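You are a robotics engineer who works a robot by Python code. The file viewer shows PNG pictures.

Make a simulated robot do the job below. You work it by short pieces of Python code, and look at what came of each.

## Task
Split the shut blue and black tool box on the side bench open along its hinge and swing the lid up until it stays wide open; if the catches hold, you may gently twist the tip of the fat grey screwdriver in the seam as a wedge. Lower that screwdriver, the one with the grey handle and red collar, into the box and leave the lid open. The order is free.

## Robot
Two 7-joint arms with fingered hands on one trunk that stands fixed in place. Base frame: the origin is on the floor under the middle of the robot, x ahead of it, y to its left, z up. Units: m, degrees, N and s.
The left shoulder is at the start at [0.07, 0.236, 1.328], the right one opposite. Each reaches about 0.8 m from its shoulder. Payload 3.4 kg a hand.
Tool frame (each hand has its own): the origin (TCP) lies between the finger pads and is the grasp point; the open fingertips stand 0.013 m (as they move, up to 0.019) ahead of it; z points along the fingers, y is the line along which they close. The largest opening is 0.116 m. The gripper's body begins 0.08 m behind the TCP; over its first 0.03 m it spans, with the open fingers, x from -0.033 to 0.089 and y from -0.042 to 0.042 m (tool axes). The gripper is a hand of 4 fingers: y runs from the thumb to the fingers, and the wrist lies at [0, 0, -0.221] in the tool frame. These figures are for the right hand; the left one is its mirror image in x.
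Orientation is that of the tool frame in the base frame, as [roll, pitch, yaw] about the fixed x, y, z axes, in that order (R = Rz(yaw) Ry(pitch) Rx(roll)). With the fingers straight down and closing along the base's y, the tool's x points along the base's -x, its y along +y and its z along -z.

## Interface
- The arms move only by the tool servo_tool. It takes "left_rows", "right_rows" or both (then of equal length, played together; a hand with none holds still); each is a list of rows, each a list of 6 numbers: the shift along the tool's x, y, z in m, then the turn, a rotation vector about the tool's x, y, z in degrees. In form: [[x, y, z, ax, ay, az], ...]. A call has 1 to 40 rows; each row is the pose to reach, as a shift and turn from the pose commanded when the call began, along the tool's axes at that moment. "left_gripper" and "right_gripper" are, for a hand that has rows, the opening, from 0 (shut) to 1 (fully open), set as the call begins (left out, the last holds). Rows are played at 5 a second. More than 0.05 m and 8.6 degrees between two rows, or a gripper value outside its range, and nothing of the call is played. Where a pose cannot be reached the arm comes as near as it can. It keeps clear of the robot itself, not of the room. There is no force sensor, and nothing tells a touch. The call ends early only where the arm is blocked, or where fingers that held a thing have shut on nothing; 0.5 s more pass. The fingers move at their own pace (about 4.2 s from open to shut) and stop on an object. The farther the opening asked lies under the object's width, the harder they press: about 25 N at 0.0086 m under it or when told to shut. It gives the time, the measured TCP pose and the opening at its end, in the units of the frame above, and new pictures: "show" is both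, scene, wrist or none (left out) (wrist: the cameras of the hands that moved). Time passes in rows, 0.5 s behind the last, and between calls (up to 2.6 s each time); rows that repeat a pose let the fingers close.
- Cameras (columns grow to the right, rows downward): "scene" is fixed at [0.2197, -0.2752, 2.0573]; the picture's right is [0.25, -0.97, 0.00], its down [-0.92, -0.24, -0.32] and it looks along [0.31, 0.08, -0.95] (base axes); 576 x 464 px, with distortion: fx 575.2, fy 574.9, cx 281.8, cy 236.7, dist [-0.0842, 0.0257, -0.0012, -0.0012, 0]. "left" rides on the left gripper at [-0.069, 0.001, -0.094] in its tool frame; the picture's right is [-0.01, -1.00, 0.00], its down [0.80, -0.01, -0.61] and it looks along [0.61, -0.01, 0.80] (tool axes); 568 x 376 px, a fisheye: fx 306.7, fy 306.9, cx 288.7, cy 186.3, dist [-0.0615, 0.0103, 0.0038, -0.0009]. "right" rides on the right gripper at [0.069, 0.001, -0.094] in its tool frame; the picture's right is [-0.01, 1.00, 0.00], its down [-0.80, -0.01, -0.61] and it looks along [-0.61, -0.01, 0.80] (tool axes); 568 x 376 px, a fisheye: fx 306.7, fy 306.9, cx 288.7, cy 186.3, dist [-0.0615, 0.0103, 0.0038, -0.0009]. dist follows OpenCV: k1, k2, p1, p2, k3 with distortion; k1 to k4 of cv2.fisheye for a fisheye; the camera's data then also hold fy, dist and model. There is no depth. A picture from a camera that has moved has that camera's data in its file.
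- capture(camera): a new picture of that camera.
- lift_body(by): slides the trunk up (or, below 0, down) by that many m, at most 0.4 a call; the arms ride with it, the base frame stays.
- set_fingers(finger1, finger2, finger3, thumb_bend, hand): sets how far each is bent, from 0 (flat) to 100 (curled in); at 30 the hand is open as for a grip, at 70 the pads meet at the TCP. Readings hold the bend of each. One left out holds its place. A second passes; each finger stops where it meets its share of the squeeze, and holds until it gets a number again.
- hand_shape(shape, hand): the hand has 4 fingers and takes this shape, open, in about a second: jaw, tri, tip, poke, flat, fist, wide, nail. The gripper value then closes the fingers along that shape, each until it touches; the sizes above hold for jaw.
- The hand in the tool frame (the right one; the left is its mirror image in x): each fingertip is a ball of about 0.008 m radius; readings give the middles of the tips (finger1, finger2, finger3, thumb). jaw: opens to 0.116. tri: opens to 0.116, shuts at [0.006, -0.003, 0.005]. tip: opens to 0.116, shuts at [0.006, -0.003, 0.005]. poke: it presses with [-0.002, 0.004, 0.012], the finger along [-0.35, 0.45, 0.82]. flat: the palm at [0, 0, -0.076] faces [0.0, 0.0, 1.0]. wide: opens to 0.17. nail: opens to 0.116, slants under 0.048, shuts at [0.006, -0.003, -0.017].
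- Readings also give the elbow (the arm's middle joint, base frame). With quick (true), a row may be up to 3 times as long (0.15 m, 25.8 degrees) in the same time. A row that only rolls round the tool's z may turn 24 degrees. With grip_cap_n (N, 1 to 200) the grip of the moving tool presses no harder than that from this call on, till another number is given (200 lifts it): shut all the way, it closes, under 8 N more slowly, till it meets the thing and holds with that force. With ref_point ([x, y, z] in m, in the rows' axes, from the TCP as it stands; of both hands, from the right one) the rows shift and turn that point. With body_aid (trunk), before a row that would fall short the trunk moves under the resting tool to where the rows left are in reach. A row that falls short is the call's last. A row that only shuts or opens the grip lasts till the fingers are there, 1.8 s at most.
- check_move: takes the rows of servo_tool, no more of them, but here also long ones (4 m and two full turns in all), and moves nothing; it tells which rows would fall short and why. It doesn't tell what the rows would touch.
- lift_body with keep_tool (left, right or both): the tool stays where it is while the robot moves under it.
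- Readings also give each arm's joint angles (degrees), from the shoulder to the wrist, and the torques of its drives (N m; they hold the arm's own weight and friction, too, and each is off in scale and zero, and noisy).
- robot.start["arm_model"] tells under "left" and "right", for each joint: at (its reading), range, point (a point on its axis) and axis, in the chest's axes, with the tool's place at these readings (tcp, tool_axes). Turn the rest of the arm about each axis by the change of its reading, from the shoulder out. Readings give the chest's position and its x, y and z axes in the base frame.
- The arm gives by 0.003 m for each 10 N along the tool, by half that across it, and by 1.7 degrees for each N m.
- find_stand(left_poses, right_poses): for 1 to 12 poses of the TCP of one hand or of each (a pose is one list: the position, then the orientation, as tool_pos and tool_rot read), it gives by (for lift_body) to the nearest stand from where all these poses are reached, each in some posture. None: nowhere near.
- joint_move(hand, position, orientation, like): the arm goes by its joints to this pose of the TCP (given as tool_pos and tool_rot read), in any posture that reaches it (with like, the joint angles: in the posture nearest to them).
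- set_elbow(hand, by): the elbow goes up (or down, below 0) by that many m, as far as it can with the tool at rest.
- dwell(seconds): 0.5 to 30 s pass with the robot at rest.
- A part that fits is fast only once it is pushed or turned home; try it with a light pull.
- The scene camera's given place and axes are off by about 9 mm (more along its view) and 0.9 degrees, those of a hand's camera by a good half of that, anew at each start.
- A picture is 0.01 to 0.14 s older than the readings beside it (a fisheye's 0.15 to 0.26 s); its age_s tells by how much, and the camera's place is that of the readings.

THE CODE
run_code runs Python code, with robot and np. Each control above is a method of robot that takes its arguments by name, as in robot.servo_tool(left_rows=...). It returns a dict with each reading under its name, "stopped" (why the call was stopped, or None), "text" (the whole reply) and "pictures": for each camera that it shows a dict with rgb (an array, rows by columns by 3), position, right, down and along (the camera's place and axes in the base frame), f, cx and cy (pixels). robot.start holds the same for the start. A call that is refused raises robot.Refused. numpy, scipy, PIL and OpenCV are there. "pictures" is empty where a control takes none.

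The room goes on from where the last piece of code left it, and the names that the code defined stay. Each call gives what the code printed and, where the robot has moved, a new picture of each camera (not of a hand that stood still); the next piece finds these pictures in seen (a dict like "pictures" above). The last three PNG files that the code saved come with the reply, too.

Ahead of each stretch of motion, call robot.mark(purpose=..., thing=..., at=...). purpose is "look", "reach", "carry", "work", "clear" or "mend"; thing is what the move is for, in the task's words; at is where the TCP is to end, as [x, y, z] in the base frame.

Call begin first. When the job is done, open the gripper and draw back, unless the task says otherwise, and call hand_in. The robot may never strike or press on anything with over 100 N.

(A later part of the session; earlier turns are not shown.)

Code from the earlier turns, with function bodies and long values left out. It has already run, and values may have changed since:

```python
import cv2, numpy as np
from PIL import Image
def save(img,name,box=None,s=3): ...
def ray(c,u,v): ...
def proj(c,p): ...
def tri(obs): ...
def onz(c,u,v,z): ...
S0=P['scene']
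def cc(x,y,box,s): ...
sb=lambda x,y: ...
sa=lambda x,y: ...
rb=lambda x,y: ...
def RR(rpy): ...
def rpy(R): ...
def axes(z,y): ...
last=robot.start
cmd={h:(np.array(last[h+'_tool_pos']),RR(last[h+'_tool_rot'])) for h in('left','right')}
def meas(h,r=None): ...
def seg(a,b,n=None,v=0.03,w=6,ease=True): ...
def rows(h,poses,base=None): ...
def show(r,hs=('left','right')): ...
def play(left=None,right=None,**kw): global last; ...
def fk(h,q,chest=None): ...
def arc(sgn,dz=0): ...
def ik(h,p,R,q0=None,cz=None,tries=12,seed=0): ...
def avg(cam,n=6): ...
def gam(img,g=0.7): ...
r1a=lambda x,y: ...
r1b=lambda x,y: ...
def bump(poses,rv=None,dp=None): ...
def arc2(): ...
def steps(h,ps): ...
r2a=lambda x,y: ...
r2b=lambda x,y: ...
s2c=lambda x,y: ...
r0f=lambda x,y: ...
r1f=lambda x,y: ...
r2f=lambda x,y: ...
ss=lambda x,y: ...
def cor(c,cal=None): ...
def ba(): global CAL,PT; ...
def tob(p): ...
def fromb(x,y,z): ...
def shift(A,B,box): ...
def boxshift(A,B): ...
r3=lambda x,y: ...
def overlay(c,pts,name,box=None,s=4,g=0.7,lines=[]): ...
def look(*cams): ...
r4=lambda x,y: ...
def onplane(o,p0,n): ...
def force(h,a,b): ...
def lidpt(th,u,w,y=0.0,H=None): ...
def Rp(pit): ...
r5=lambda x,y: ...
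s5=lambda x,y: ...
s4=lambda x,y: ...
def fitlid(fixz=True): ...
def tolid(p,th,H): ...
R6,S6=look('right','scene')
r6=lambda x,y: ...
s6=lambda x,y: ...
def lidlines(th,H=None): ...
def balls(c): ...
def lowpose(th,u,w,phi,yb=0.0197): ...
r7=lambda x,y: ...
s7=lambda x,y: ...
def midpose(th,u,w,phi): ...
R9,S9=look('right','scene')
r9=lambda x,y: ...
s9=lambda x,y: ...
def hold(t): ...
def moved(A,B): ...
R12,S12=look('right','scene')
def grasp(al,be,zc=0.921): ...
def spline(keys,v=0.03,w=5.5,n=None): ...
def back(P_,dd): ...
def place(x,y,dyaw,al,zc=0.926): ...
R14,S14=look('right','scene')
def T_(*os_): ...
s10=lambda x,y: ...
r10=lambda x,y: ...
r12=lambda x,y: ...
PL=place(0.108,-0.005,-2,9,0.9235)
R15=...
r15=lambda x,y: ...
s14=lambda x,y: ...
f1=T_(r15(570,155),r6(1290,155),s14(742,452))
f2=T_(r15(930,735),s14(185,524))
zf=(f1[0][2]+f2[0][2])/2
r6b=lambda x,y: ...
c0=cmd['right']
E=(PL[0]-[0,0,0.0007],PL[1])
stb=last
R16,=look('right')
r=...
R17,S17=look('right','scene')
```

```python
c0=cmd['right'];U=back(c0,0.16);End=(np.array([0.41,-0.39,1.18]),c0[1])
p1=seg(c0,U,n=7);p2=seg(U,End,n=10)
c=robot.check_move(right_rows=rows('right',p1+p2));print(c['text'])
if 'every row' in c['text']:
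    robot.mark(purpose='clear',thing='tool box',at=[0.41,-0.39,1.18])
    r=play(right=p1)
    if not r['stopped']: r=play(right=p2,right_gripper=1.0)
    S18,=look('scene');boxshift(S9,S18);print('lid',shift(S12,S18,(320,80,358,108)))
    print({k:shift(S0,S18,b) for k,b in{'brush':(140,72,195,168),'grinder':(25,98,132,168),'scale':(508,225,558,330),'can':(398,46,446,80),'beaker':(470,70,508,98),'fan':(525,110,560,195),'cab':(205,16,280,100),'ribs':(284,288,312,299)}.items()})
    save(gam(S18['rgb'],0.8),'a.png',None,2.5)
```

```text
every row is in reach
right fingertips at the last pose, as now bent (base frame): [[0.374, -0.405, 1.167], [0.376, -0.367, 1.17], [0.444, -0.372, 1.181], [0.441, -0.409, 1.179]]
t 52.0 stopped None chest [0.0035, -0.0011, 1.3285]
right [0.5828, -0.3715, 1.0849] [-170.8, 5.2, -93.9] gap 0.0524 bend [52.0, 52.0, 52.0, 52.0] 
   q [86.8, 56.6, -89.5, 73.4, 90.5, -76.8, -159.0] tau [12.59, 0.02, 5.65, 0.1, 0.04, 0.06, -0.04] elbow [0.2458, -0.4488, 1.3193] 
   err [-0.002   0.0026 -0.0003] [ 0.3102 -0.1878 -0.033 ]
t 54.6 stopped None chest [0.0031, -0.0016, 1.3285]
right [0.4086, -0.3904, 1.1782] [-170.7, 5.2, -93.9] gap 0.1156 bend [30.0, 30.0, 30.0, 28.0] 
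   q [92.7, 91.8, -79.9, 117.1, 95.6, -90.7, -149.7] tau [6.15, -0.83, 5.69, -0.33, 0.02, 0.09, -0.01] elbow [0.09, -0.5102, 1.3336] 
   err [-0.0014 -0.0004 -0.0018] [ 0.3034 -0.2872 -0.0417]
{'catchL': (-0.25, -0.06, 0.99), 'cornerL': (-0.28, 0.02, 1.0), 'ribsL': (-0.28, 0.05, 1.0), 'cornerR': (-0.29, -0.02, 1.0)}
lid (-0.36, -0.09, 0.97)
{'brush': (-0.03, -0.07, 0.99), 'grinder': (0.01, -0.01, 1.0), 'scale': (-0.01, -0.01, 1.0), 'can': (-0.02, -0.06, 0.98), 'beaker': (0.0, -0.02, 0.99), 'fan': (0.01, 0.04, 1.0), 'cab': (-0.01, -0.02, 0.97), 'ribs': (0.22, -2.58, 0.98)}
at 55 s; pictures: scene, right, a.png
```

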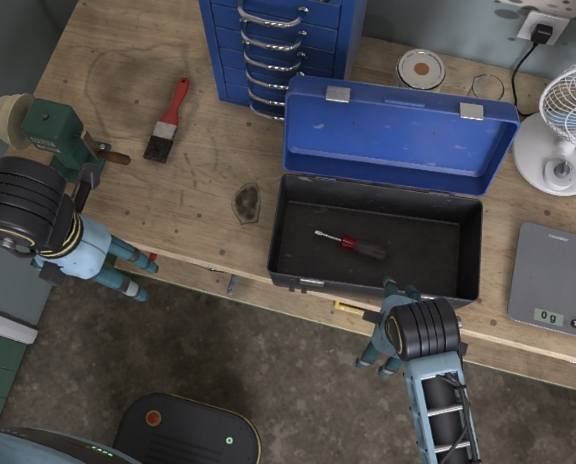

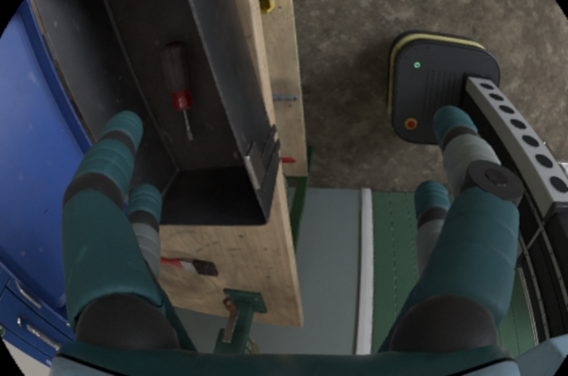

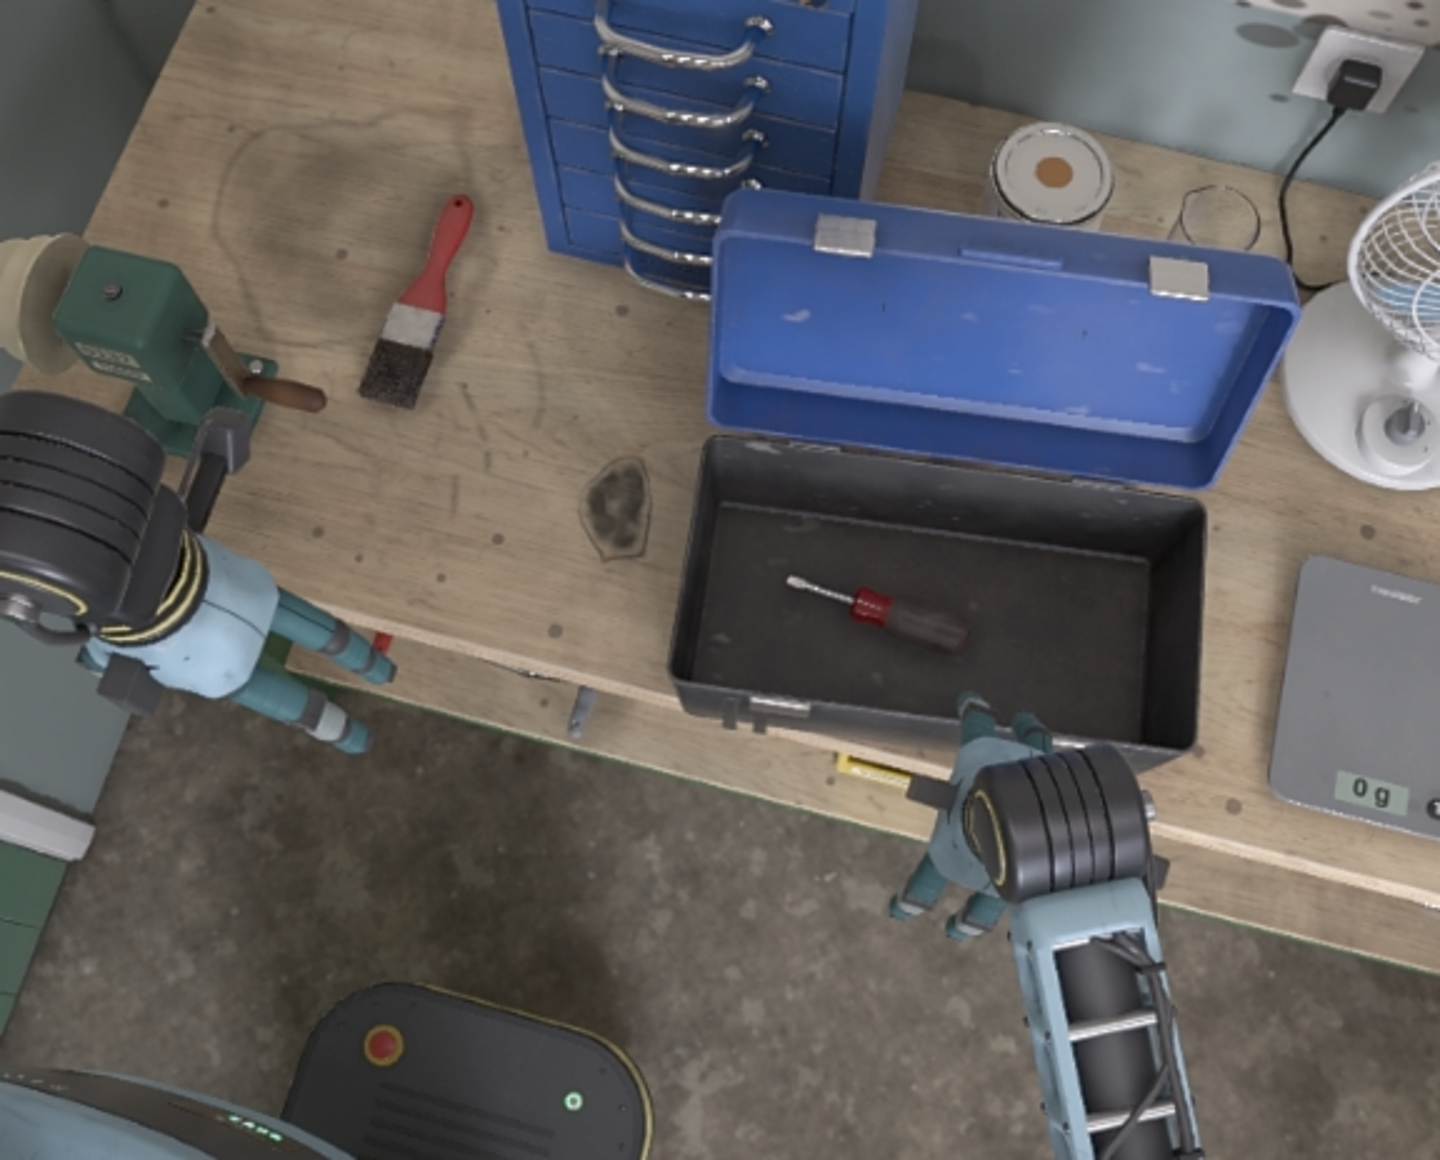

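Request:
hand_in()

```text
Handed in.
```

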